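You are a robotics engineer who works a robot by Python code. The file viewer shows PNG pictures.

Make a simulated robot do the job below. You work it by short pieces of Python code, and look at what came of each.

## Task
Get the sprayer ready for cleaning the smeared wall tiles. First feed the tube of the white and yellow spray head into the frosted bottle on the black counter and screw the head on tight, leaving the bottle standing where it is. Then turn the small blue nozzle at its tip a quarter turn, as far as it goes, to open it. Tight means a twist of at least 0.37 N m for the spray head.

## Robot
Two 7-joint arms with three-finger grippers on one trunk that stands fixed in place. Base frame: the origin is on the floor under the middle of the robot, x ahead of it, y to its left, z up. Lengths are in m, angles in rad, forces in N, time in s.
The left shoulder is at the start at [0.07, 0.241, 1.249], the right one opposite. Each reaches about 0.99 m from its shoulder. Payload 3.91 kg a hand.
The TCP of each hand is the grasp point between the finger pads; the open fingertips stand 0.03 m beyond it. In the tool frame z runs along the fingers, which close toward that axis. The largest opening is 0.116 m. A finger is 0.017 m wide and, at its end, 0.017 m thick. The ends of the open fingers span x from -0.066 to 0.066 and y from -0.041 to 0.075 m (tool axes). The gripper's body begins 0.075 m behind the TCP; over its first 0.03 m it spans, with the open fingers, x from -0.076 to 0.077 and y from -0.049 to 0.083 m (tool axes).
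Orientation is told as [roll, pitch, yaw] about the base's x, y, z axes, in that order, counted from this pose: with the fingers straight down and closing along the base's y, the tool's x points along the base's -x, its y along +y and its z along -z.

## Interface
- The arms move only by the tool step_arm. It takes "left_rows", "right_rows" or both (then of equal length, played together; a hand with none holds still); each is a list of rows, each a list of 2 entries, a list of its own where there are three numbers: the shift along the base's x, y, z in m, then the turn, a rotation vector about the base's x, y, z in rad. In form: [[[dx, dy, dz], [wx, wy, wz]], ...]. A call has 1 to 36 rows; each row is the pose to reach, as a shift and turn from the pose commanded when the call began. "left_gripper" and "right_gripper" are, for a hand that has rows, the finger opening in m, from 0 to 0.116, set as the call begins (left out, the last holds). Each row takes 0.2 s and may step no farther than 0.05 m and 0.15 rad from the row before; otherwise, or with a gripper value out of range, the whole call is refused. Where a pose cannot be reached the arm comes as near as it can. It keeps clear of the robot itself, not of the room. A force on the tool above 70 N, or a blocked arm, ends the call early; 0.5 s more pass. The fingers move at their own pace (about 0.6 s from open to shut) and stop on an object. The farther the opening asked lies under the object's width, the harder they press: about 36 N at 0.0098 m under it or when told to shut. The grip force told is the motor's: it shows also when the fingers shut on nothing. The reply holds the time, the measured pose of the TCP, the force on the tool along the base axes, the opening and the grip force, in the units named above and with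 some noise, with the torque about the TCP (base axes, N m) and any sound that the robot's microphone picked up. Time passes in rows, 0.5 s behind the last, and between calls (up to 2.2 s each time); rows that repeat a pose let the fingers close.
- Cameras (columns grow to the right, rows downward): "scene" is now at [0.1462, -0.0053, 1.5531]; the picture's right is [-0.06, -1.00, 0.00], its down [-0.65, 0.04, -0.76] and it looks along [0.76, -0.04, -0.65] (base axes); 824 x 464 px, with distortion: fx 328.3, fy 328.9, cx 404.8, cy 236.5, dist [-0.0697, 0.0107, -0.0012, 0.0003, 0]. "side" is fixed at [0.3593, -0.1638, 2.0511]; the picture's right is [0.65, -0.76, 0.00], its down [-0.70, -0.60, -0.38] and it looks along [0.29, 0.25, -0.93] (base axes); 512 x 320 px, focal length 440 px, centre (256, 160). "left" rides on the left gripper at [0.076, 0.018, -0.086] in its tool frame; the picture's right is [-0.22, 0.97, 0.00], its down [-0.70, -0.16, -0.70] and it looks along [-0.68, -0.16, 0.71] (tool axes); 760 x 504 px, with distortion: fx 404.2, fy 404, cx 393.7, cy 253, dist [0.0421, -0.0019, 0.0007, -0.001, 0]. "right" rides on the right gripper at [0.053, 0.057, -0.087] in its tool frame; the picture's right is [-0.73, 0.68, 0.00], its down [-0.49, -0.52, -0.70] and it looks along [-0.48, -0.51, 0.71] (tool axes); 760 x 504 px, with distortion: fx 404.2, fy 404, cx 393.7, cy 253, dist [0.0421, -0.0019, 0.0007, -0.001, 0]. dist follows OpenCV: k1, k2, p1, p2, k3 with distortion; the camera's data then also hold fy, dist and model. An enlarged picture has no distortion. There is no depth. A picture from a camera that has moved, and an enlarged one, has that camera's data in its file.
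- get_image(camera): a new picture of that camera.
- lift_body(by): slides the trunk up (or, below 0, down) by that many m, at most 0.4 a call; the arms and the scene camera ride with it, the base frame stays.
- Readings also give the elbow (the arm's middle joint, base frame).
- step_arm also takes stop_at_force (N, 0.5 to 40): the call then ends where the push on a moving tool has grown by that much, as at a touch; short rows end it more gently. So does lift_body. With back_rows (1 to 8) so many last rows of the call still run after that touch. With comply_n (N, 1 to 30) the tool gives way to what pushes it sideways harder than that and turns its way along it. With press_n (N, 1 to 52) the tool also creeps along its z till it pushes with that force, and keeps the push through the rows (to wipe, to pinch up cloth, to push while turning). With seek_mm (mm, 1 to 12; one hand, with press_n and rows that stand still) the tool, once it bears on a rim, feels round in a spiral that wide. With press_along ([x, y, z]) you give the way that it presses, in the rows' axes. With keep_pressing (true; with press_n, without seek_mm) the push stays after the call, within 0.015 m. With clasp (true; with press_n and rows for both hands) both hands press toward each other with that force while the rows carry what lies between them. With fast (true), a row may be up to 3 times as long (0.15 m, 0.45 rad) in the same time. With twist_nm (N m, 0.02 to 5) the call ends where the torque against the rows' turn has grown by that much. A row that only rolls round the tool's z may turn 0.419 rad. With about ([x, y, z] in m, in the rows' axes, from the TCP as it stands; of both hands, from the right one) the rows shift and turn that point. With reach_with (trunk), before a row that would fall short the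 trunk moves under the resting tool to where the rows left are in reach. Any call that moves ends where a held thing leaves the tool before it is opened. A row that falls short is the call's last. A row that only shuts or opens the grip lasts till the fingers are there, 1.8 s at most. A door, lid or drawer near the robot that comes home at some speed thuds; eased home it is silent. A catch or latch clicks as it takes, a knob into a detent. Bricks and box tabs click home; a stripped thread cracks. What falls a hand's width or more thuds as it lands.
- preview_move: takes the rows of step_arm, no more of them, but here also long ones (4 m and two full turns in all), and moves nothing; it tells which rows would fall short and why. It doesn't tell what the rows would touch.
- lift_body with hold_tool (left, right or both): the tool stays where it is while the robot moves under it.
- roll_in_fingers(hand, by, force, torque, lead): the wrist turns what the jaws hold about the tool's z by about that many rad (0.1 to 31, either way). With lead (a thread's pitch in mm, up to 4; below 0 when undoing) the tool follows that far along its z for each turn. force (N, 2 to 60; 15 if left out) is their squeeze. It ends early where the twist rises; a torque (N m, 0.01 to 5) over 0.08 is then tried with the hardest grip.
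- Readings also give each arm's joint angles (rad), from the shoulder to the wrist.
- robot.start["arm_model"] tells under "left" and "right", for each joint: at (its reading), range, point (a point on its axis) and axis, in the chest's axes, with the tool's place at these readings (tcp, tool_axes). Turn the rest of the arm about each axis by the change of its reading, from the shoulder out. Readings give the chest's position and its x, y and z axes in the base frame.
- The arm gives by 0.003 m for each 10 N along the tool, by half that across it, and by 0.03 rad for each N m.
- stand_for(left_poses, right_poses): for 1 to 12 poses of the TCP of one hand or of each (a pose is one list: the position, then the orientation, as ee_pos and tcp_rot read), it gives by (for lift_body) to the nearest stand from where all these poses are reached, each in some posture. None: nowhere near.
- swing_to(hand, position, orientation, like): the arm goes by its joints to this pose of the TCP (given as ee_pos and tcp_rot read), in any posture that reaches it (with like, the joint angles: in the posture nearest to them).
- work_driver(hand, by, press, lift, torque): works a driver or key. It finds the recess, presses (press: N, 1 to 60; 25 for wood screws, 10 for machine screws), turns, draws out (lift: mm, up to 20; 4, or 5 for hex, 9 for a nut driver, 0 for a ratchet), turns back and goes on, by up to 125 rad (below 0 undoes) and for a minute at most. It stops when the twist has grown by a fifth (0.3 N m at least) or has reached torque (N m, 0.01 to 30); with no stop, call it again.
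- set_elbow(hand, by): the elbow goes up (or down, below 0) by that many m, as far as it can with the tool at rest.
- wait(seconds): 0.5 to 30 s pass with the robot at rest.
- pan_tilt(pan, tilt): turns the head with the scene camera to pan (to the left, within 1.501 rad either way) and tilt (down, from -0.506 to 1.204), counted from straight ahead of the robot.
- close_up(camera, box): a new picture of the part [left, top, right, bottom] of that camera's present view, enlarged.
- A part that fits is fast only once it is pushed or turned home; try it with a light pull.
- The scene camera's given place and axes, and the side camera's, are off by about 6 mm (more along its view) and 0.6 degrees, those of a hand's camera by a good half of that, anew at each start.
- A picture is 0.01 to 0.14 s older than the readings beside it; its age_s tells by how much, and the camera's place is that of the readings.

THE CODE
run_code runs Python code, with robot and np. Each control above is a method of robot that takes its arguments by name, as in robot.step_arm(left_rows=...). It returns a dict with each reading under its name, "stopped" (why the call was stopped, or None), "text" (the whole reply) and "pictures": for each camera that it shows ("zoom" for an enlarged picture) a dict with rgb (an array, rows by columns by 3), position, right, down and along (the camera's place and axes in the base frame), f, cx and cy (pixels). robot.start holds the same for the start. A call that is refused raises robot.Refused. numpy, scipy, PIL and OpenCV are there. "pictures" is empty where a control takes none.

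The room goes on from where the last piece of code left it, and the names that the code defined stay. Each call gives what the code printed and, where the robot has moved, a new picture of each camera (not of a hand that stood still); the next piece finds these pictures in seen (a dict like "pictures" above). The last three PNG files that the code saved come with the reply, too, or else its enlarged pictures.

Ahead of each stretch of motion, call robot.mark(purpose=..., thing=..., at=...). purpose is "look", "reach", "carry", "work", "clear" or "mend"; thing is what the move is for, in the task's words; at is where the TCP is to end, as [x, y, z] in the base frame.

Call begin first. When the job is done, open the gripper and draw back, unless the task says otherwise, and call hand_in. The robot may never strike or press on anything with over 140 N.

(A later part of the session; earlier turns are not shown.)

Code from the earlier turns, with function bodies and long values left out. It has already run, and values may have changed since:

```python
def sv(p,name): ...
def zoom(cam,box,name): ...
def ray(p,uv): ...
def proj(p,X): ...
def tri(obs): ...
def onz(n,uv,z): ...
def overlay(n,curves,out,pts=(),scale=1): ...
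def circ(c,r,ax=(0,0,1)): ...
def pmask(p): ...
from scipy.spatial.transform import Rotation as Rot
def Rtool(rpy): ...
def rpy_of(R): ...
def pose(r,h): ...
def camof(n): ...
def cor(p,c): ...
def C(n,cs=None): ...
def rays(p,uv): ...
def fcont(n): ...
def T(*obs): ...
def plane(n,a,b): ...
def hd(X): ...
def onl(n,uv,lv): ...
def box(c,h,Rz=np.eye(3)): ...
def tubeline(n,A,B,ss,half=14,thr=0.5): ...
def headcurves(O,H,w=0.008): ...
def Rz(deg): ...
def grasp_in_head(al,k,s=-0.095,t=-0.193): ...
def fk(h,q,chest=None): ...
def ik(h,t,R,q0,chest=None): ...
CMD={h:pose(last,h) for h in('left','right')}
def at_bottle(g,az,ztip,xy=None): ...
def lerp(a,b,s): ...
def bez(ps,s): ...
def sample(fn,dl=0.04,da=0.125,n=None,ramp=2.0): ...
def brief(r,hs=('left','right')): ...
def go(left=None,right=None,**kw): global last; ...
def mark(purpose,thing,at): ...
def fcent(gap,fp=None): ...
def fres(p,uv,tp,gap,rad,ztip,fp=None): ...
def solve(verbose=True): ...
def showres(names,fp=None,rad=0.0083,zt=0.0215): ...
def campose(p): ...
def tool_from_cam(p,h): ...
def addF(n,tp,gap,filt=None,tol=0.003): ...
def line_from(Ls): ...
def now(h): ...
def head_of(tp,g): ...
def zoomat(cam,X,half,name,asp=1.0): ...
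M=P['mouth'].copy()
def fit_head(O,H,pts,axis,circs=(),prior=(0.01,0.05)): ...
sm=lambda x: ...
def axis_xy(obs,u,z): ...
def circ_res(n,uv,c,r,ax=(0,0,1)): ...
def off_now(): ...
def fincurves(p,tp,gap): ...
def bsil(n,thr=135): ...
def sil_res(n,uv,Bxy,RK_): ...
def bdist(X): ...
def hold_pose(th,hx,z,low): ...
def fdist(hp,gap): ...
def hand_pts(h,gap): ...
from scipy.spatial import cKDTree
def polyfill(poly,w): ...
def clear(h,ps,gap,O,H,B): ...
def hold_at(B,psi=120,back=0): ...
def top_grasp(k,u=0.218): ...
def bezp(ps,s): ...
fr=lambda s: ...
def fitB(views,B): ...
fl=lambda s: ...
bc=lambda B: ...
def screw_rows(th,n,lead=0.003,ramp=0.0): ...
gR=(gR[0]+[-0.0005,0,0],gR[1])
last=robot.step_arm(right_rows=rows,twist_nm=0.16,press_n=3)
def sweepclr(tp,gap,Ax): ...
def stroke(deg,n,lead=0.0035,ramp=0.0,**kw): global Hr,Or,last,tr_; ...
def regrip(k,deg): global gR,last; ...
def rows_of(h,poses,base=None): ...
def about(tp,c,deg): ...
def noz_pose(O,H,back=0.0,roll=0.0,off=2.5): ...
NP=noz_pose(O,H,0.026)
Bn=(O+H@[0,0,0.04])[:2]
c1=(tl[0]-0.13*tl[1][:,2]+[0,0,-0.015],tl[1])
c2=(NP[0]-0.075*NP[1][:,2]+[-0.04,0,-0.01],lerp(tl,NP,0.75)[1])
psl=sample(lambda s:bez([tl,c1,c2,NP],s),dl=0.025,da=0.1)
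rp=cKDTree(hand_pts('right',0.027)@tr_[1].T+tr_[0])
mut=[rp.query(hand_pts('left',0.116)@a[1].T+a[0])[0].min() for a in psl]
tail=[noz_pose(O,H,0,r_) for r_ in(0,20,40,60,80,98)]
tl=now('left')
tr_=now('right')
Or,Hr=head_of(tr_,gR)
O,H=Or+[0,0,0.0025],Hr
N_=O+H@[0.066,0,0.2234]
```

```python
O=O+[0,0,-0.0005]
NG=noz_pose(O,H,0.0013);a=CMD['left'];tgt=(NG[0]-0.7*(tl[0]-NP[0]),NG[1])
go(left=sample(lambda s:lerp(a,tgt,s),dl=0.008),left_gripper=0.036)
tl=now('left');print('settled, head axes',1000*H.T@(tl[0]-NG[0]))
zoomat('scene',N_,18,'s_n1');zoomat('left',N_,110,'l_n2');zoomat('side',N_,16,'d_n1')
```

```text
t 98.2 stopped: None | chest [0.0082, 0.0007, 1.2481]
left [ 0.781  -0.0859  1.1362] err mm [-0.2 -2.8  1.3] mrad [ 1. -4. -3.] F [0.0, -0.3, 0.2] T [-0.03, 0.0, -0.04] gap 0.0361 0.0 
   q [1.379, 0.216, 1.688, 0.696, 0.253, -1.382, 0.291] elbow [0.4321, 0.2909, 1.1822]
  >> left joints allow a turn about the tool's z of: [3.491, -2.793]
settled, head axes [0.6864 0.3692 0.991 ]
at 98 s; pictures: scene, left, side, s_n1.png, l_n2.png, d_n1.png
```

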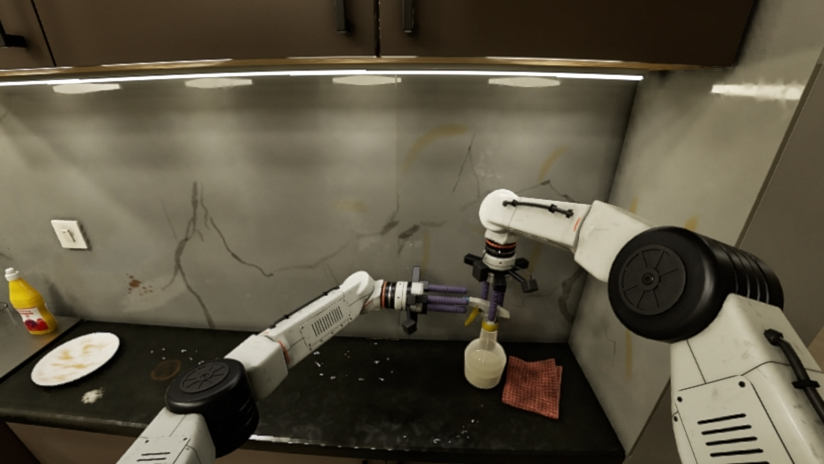

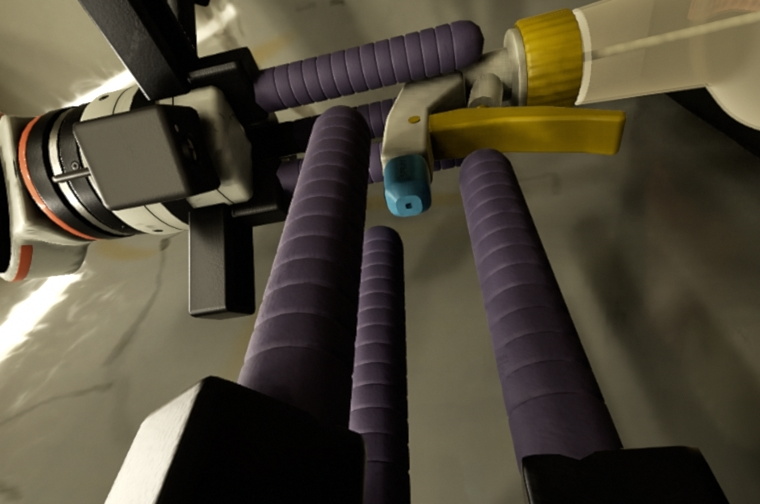

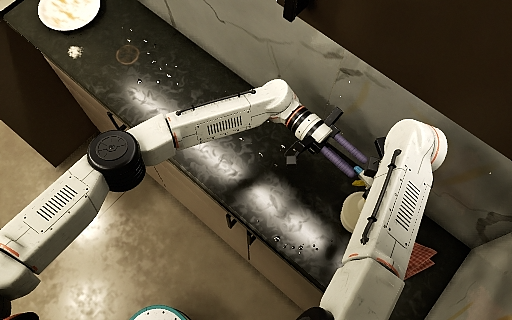

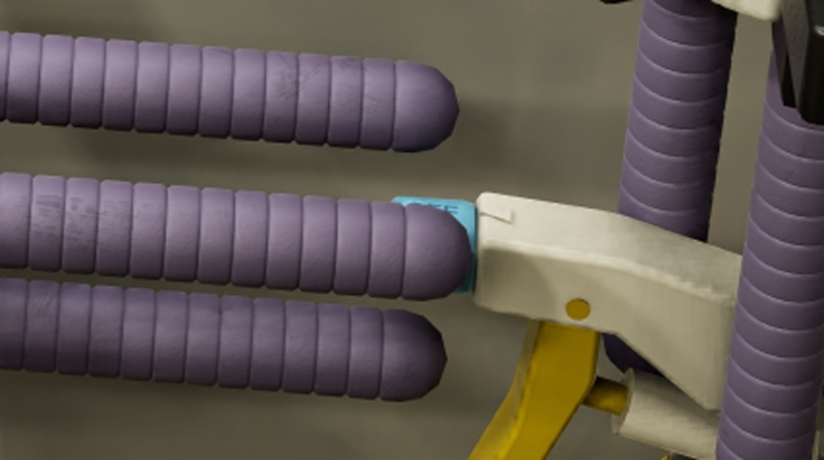

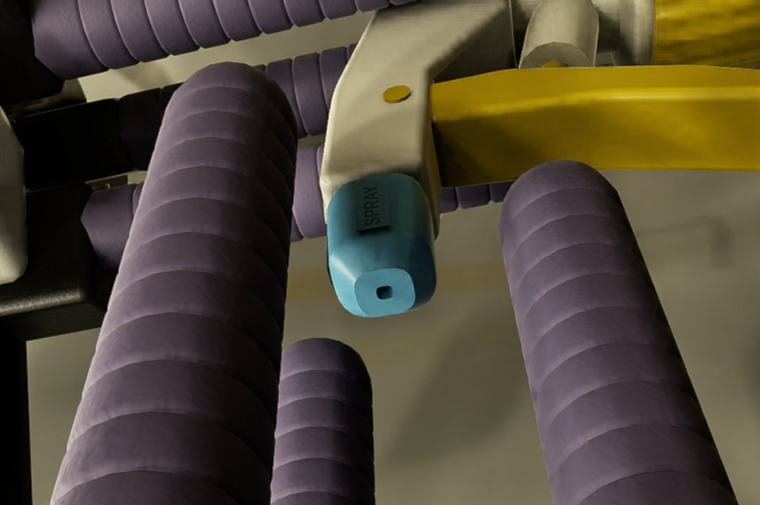

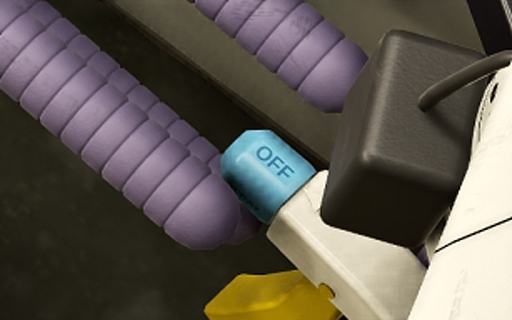

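```python
go(left=[CMD['left']],left_gripper=0.009);brief(last,['right'])
tl=now('left');print('settled, head axes',1000*H.T@(tl[0]-NG[0]))
zoomat('scene',N_,18,'s_n1');zoom('left',[300,90,520,300],'l_n2');zoomat('side',N_,16,'d_n1')
```

```text
t 98.8 stopped: None | chest [0.0086, 0.0006, 1.2481]
left [ 0.7812 -0.0867  1.1335] err mm [-0.  -3.6 -1.4] mrad [ 2. -2. -3.] F [2.2, -1.5, 0.1] T [0.0, -0.02, 0.1] gap 0.014 21.4 
   q [1.377, 0.215, 1.688, 0.695, 0.251, -1.381, 0.291] elbow [0.4334, 0.2868, 1.1804]
  >> left_mean force: [0.71, 0.04, -0.16]
  >> right_mean force: [-1.53, -0.84, 3.6]
  >> left joints allow a turn about the tool's z of: [3.491, -2.793]
t 98.8 stopped: None | chest [0.0086, 0.0006, 1.2481]
right [ 0.7779 -0.1703  1.1278] err mm [1.2 1.2 1.1] mrad [ -2.  -4. -21.] F [-2.0, -1.1, 4.0] T [-0.07, 0.19, 0.18] gap 0.0263 35.8 
   q [2.152, 0.059, 0.347, 0.89, 0.133, -1.566, -0.763] elbow [0.3948, -0.2534, 1.4283]
  >> left_mean force: [0.71, 0.04, -0.16]
  >> right_mean force: [-1.53, -0.84, 3.6]
  >> left joints allow a turn about the tool's z of: [3.491, -2.793]
settled, head axes [ 0.6218 -0.025   0.1214]
at 99 s; pictures: scene, left, side, s_n1.png, l_n2.png, d_n1.png
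```

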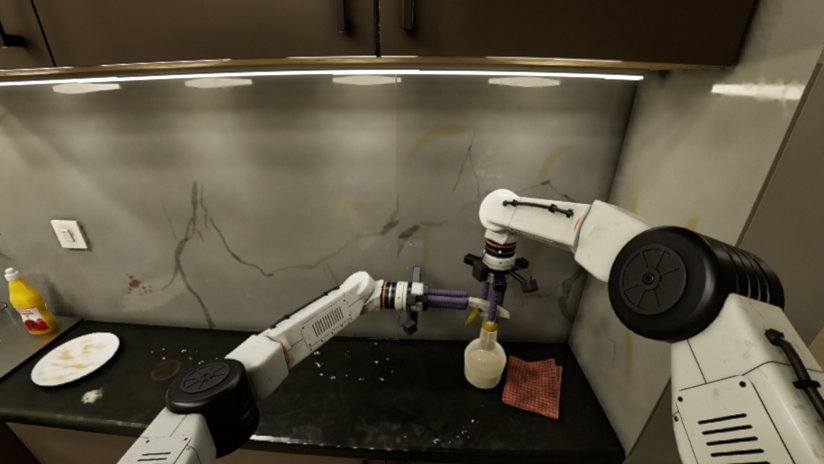

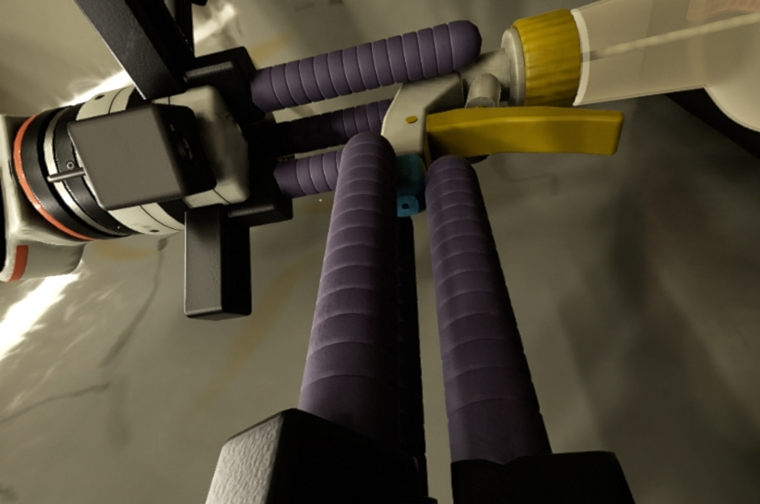

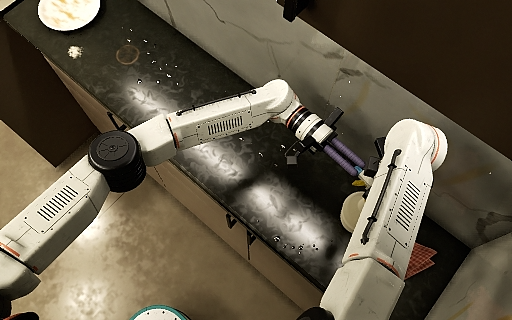

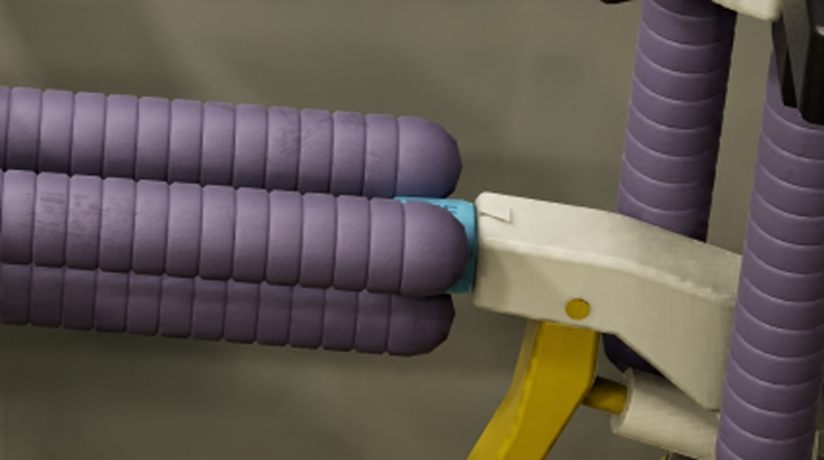

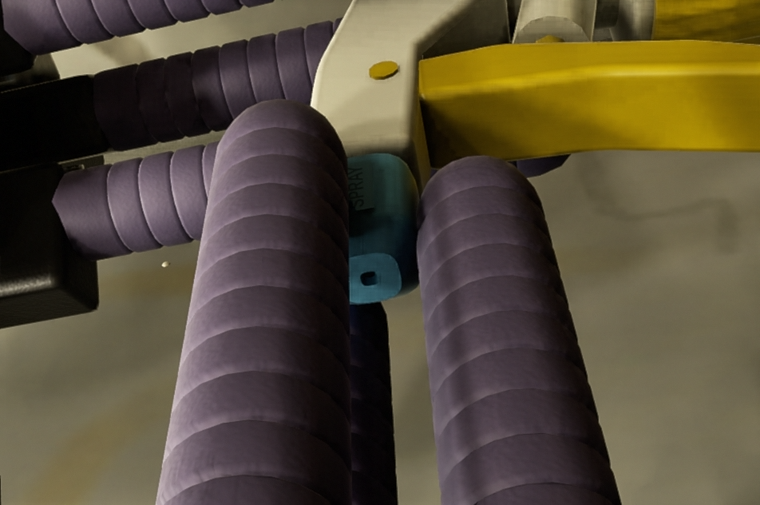

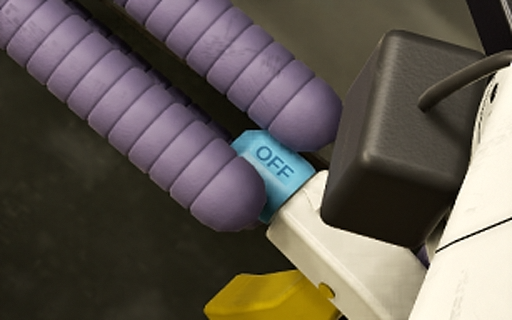

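```python
def roll(tp,deg): return tp[0],Rot.from_rotvec(-np.radians(deg)*tp[1][:,2]).as_matrix()@tp[1]
tl0=tl;a=CMD['left']
psl=sample(lambda s:roll(a,85*s),da=0.12)
print(len(psl),Rot.from_matrix(psl[-1][1]@noz_pose(O,H,0,85)[1].T).magnitude())
mark('work','turn the small blue nozzle a quarter turn',psl[-1][0])
go(left=psl,twist_nm=0.2);brief(last,['right'])
tl=now('left');print('rolled',np.degrees(Rot.from_matrix(tl[1]@tl0[1].T).magnitude()),1000*H.T@(tl[0]-NG[0]))
zoomat('scene',N_,18,'s_n1');zoom('left',[300,90,520,300],'l_n3');zoomat('side',N_,16,'d_n1')
```

```text
15 3.953181515672576e-16
t 102.3 stopped: None | chest [0.0076, -0.001, 1.248]
left [ 0.7821 -0.0861  1.1323] err mm [ 0.9 -3.  -2.6] mrad [ 2.  0. -1.] F [-1.0, -1.1, 0.9] T [0.1, 0.04, 0.0] gap 0.014 21.4 
   q [1.45, 0.208, 1.478, 0.677, 0.48, -1.391, 1.709] elbow [0.4346, 0.2858, 1.2034]
  >> left joints allow a turn about the tool's z of: [5.061, -1.396]
t 102.3 stopped: None | chest [0.0076, -0.001, 1.248]
right [ 0.7782 -0.1703  1.1279] err mm [1.5 1.2 1.2] mrad [  2.  -3. -26.] F [1.3, -0.2, 3.7] T [0.02, 0.17, -0.06] gap 0.0263 36.1 
   q [2.154, 0.061, 0.347, 0.894, 0.134, -1.56, -0.761] elbow [0.3969, -0.2551, 1.4294]
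  >> left joints allow a turn about the tool's z of: [5.061, -1.396]
rolled 85.12470291545615 [ 0.6175 -3.2955  0.1528]
at 102 s; pictures: scene, left, side, s_n1.png, l_n3.png, d_n1.png
```

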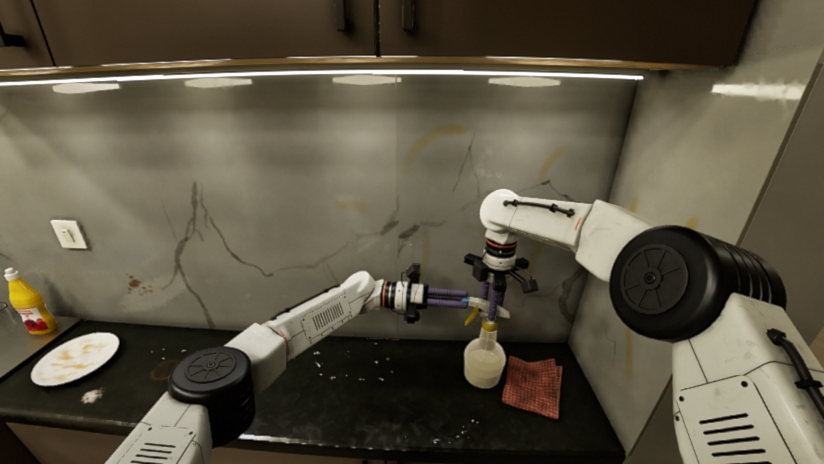

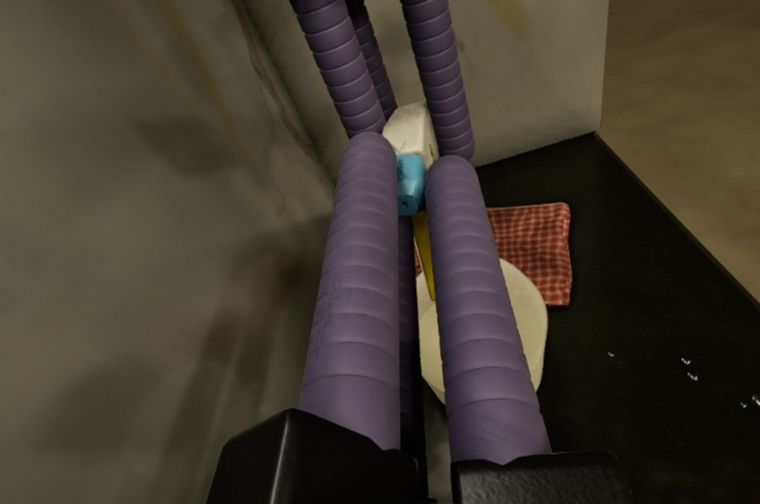

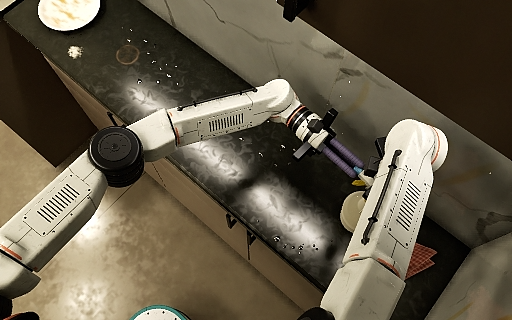

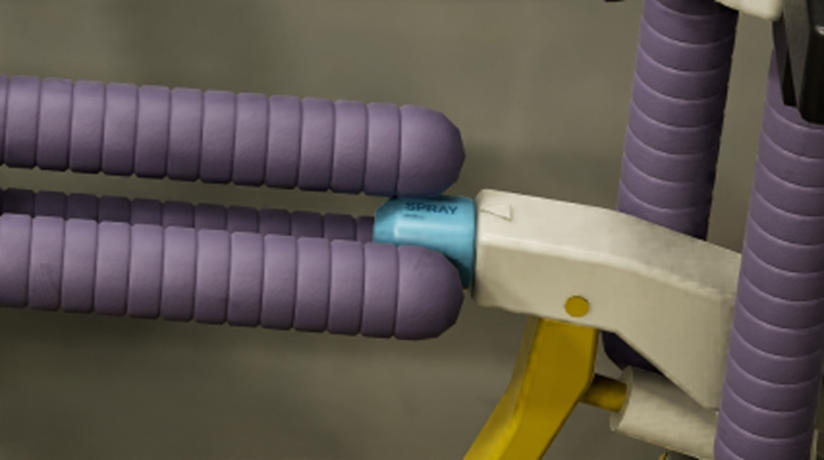

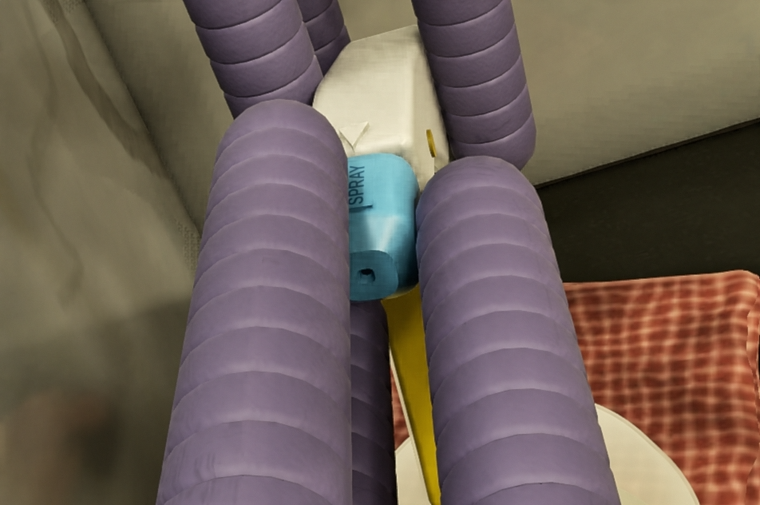

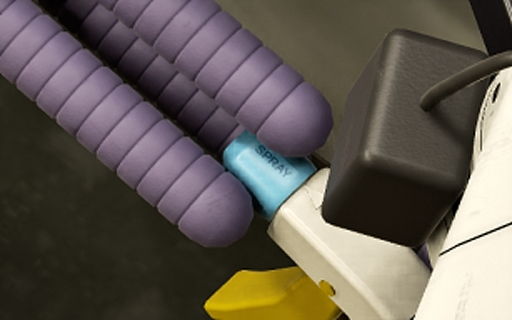

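```python
a=CMD['left']
psl=[roll(a,1.2*i) for i in range(1,11)]
go(left=psl,twist_nm=0.13);brief(last,['right'])
tl=now('left');print('rolled',np.degrees(Rot.from_matrix(tl[1]@tl0[1].T).magnitude()),1000*H.T@(tl[0]-NG[0]))
zoomat('scene',N_,18,'s_n1');zoom('left',[300,90,520,300],'l_n4');zoomat('side',N_,16,'d_n1')
```

```text
t 104.2 stopped: stopped in row 7 (left hand): the torque grew by the amount asked; the commanded pose is now the measured one | chest [0.0078, -0.001, 1.248]
left [ 0.7818 -0.0851  1.1347] err mm [0. 0. 0.] mrad [0. 0. 0.] F [-0.2, 0.8, -0.2] T [0.06, -0.05, 0.03] gap 0.014 21.5 
   q [1.463, 0.215, 1.454, 0.691, 0.497, -1.381, 1.819] elbow [0.4357, 0.2872, 1.2063]
  >> left joints allow a turn about the tool's z of: [5.061, -1.222]
  >> stopped in row 7 (left hand): the torque grew by the amount asked; the commanded pose is now the measured one
t 104.2 stopped: stopped in row 7 (left hand): the torque grew by the amount asked; the commanded pose is now the measured one | chest [0.0078, -0.001, 1.248]
right [ 0.7783 -0.1698  1.1281] err mm [1.6 1.7 1.4] mrad [  7.  -3. -22.] F [0.2, -0.6, 1.1] T [0.17, -0.02, 0.04] gap 0.0263 35.9 
   q [2.152, 0.065, 0.351, 0.89, 0.138, -1.566, -0.764] elbow [0.3967, -0.2539, 1.426]
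  >> left joints allow a turn about the tool's z of: [5.061, -1.222]
  >> stopped in row 7 (left hand): the torque grew by the amount asked; the commanded pose is now the measured one
rolled 92.04127562111552 [ 0.6285 -1.7071  0.7539]
at 104 s; pictures: scene, left, side, s_n1.png, l_n4.png, d_n1.png
```

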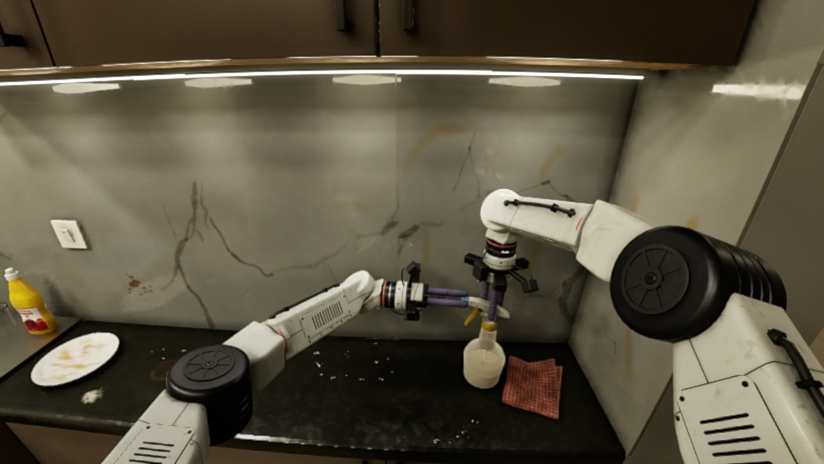

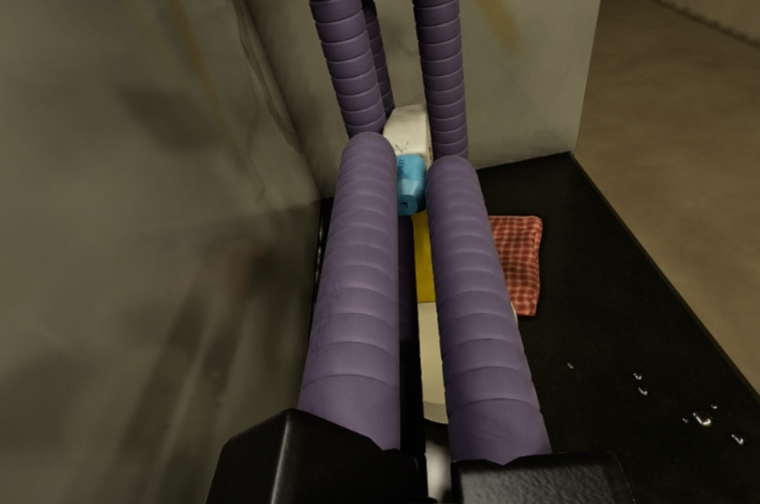

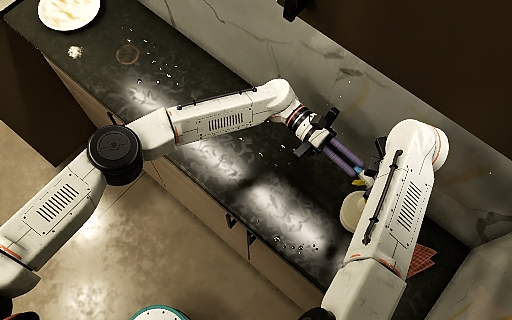

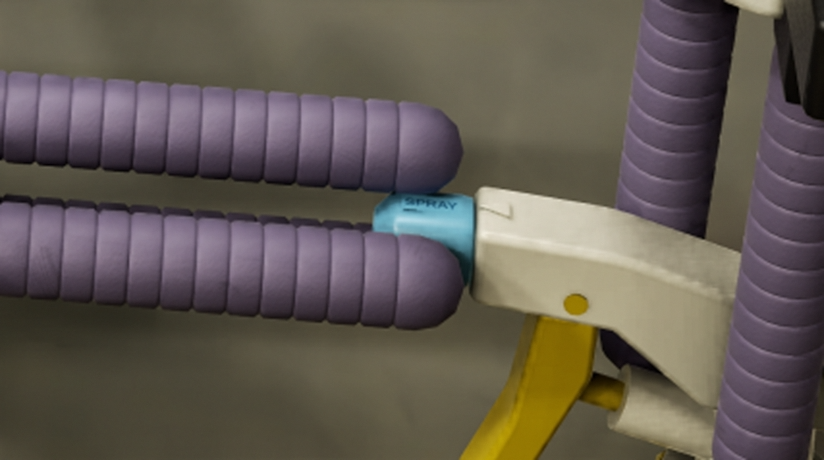

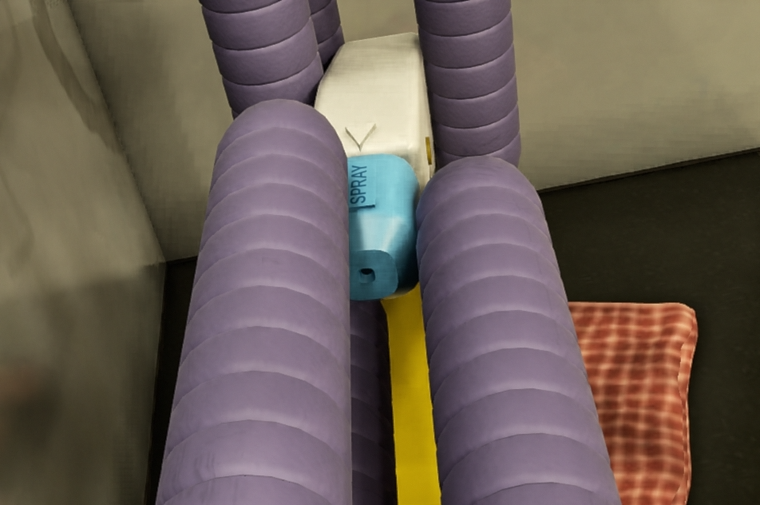

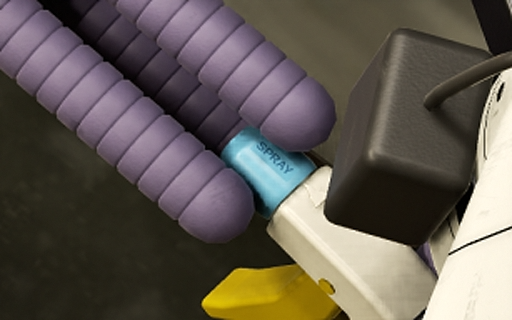

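```python
CMD['left']=now('left');CMD['right']=now('right')
mark('clear','sprayer',CMD['left'][0])
go(left=[CMD['left']],right=[CMD['right']],left_gripper=0.05,right_gripper=0.09)
tl=now('left');tr_=now('right');CMD['left']=tl;CMD['right']=tr_
Le=(np.array([0.64,0.10,1.17]),tl[1]);Re=(np.array([0.63,-0.22,1.26]),tr_[1])
fl=lambda s:bez([tl,(tl[0]-0.08*tl[1][:,2]+[-0.008,0,0],tl[1]),Le],s)
fr=lambda s:bez([tr_,(tr_[0]+[0,0,0.09],tr_[1]),(tr_[0]+[0,0,0.135],tr_[1]),Re],s)
psr=sample(fr,dl=0.03);psl=sample(fl,n=len(psr))
print(clear('left',psl,0.05,O,H,Bn).min(0),clear('right',psr,0.09,O,H,Bn)[:,0],clear('right',psr,0.09,O,H,Bn).min(0))
print(robot.preview_move(left_rows=rows_of('left',psl),right_rows=rows_of('right',psr))['text'])
zoomat('scene',[*Bn,1.04],55,'s_c3');overlay(C('s_c3'),headcurves(O,H),'o2.png',scale=1.5)
```

```text
t 105.8 stopped: None | chest [0.0076, -0.0009, 1.248]
left [ 0.7818 -0.0847  1.1332] err mm [-0.8  0.2 -1.3] mrad [-11.  -2.  -3.] F [0.1, 0.6, 0.3] T [-0.01, -0.03, -0.03] gap 0.0498 0.0 
   q [1.457, 0.216, 1.459, 0.695, 0.503, -1.381, 1.813] elbow [0.4379, 0.2864, 1.2032]
right [ 0.7771 -0.1714  1.1274] err mm [-0.  -0.4  1.4] mrad [2. 2. 1.] F [0.2, 0.5, 0.4] T [0.01, 0.02, 0.02] gap 0.0897 0.1 
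   q [2.149, 0.063, 0.351, 0.885, 0.14, -1.571, -0.763] elbow [0.3957, -0.2525, 1.4267]
  >> left_mean force: [0.02, -0.22, -0.14]
  >> right_mean force: [-0.11, -0.06, 0.15]
  >> left joints allow a turn about the tool's z of: [5.061, -1.222]
  >> right joints allow a turn about the tool's z of: [4.014, -2.618]
[0.0147 0.0702 0.1508 0.0407 0.3343] [0.0154 0.015  0.0208 0.041  0.0609 0.0765 0.0898 0.1055 0.1219 0.1337 0.1399] [0.015  0.0531 0.2021 0.0558 0.1376]
every row is in reach
at 106 s; pictures: scene, right, left, side, s_c3.png, o2.png
```

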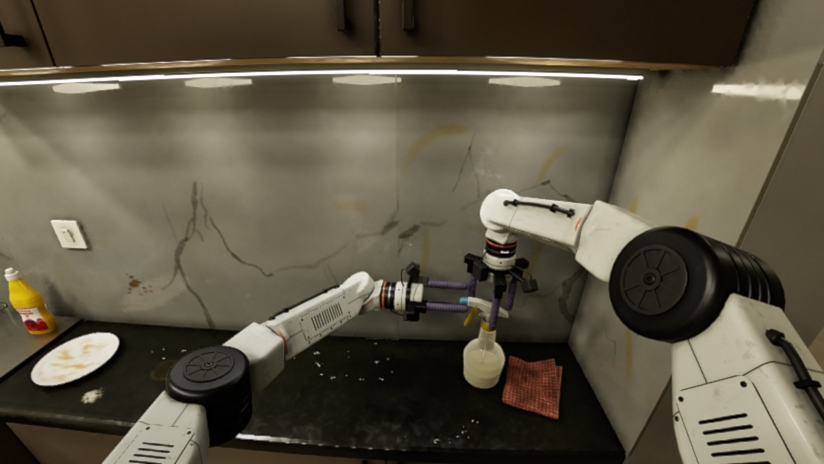

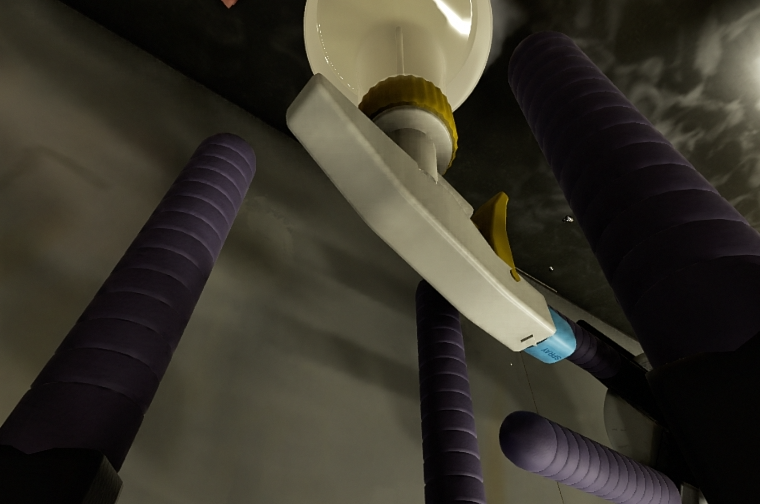

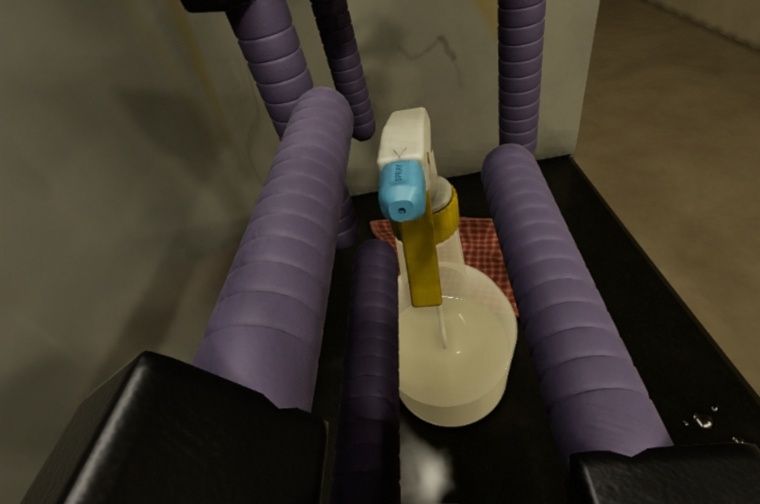

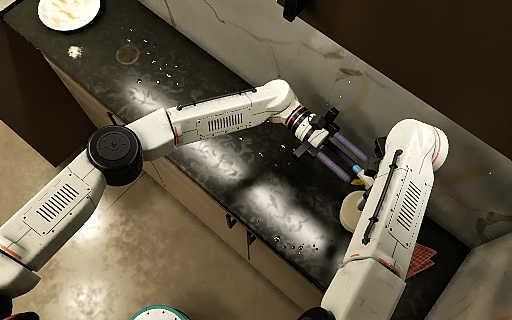

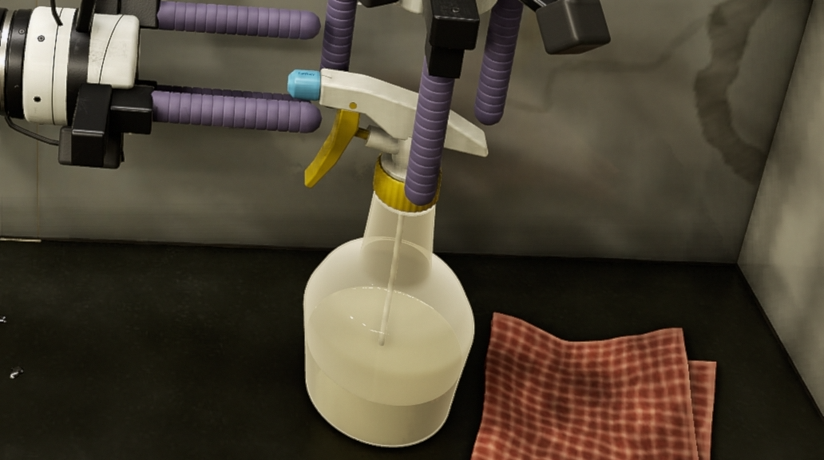

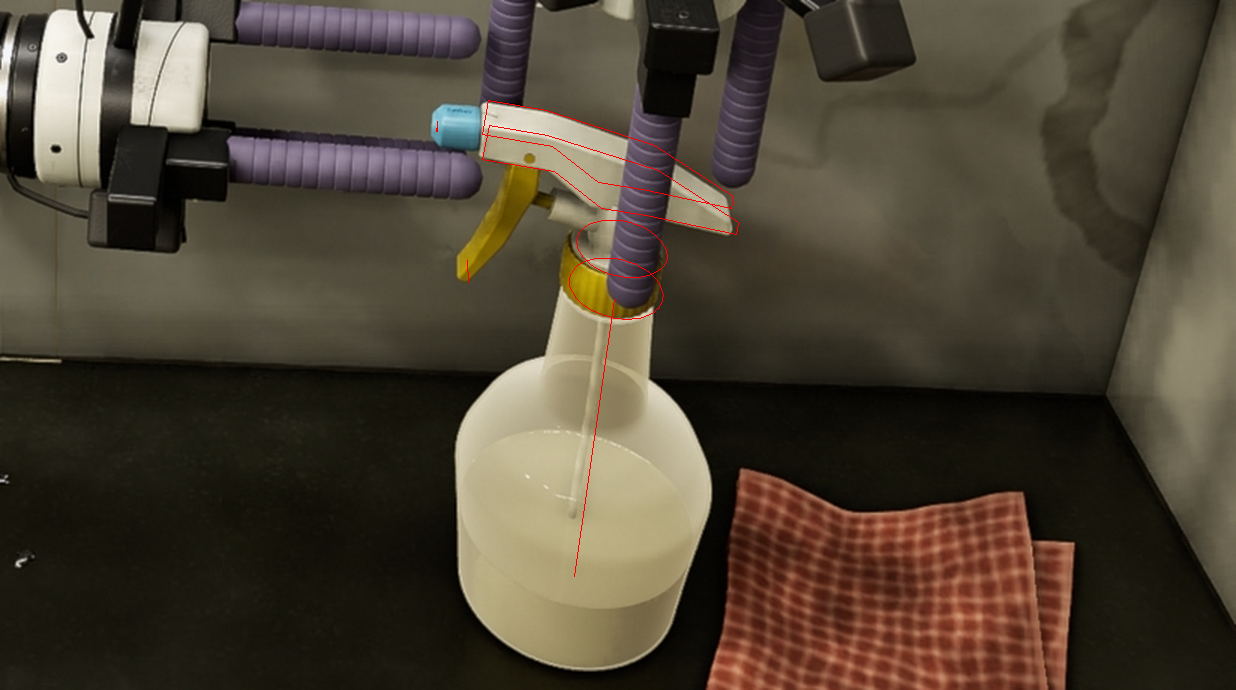

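```python
zoom('left',[345,100,465,230],'l_n5');zoom('right',[480,280,600,375],'r_n5')
```

```text
at 106 s; pictures: l_n5.png, r_n5.png
```

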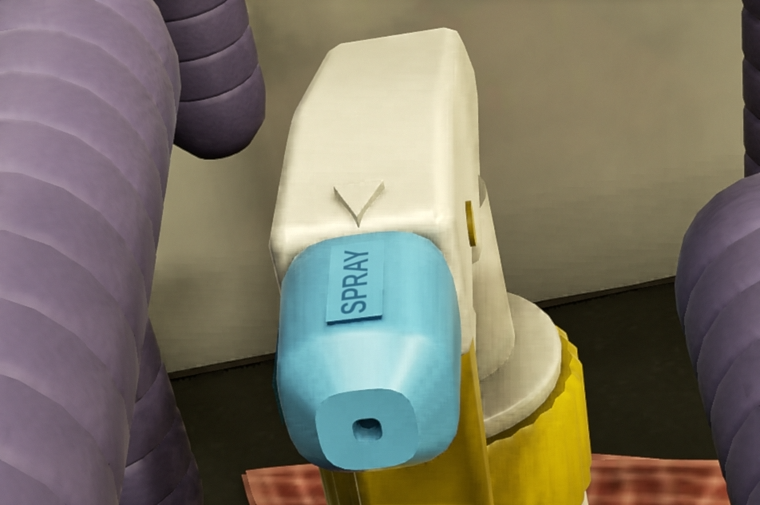

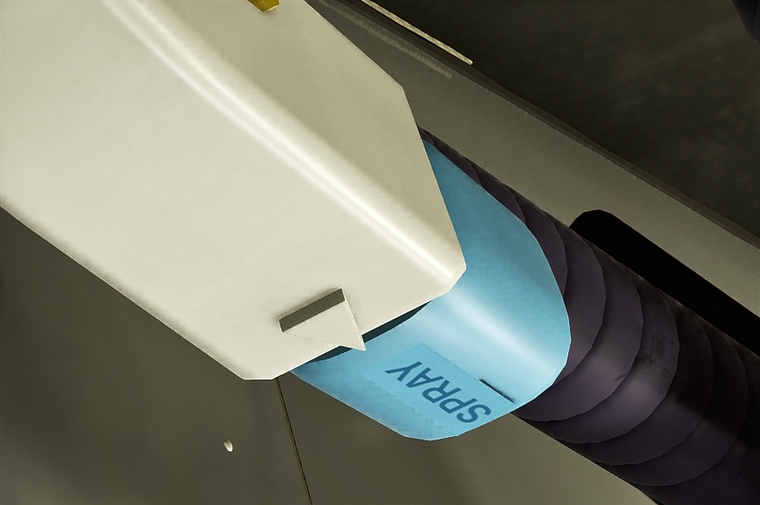

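```python
mark('clear','sprayer',psl[-1][0])
go(left=psl,right=psr)
zoomat('scene',[*Bn,1.03],55,'s_end');zoomat('side',[*Bn,1.02],34,'d_end')
Bf=fitB([('s_end',135,lambda uv:uv[:,1]>240),('d_end',120,lambda uv:uv[:,1]>170)],np.array([0.768,-0.171]));print('moved mm',1000*(Bf-M[:2]))
```

```text
t 109.2 stopped: None | chest [0.0056, 0.001, 1.248]
left [0.6388 0.1001 1.1722] err mm [-1.2  0.1  2.2] mrad [-2. -0. -0.] F [0.1, -0.5, 0.3] T [0.0, 0.0, 0.01] gap 0.0498 0.0 
   q [1.566, 0.93, 1.4, 1.545, 0.445, -1.22, 1.744] elbow [0.3165, 0.5169, 1.2407]
right [ 0.631  -0.2185  1.2621] err mm [1.  1.5 2.1] mrad [-1. -3. -1.] F [0.2, -0.3, -0.7] T [0.0, -0.01, -0.03] gap 0.0897 0.2 
   q [2.693, 0.244, 0.316, 1.473, 0.11, -1.562, -0.71] elbow [0.2527, -0.3205, 1.5601]
  >> left joints allow a turn about the tool's z of: [5.411, -1.396]
  >> right joints allow a turn about the tool's z of: [2.793, -3.665]
B [ 0.7709 -0.1691] 0.0002859466957474896 [74, 15]
moved mm [-5.0845  4.0705]
at 109 s; pictures: scene, right, left, side, s_end.png, d_end.png
```

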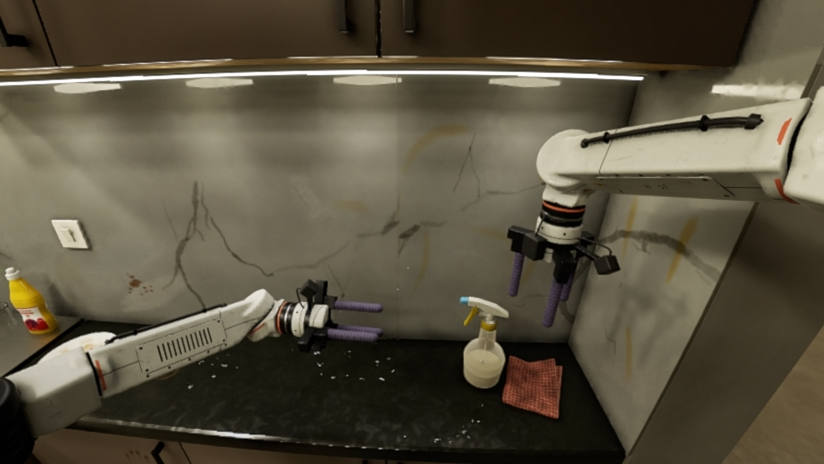

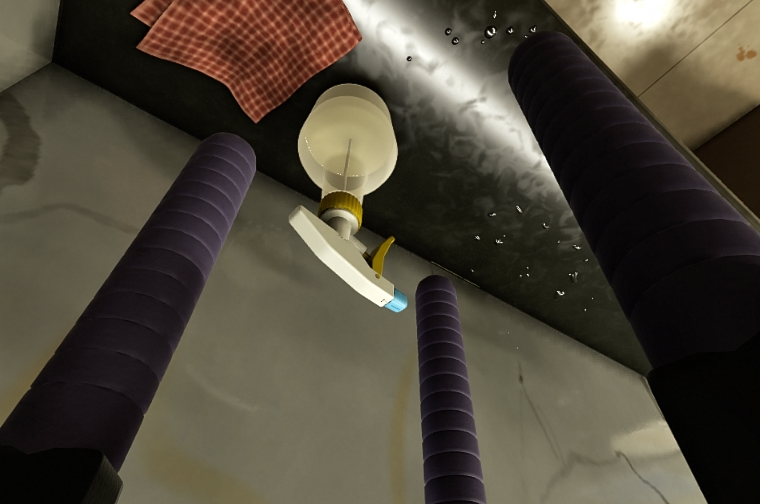

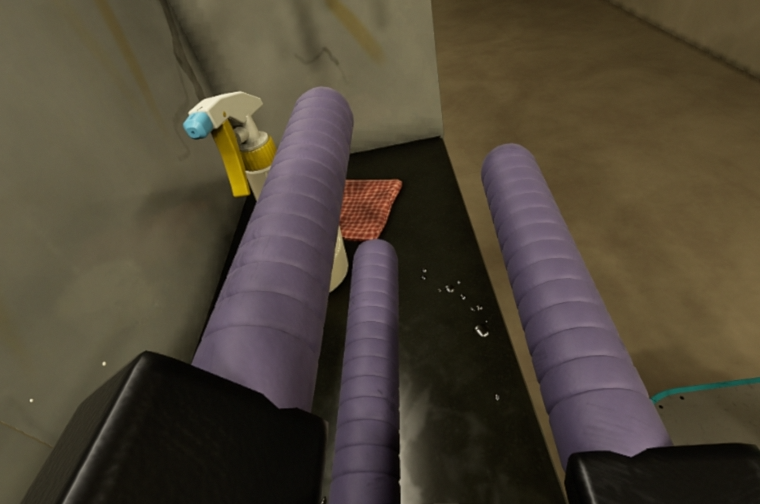

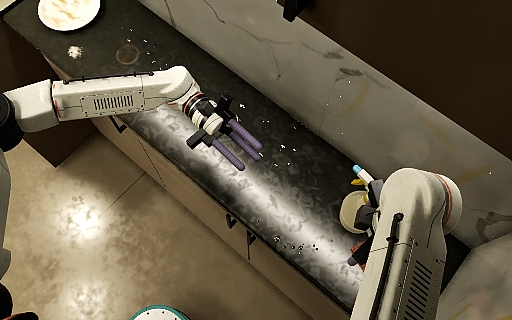

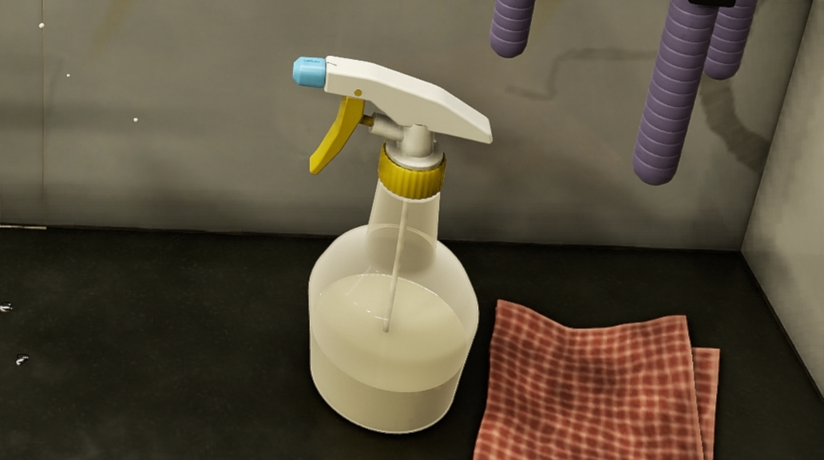

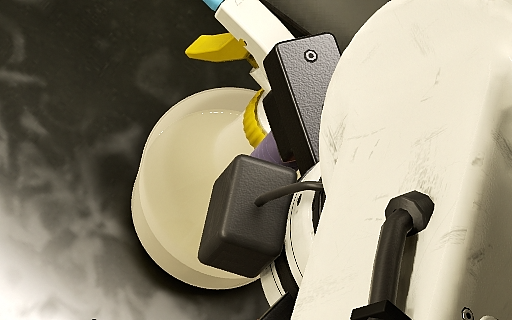

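Request:
hand_in()

```text
Handed in.
```

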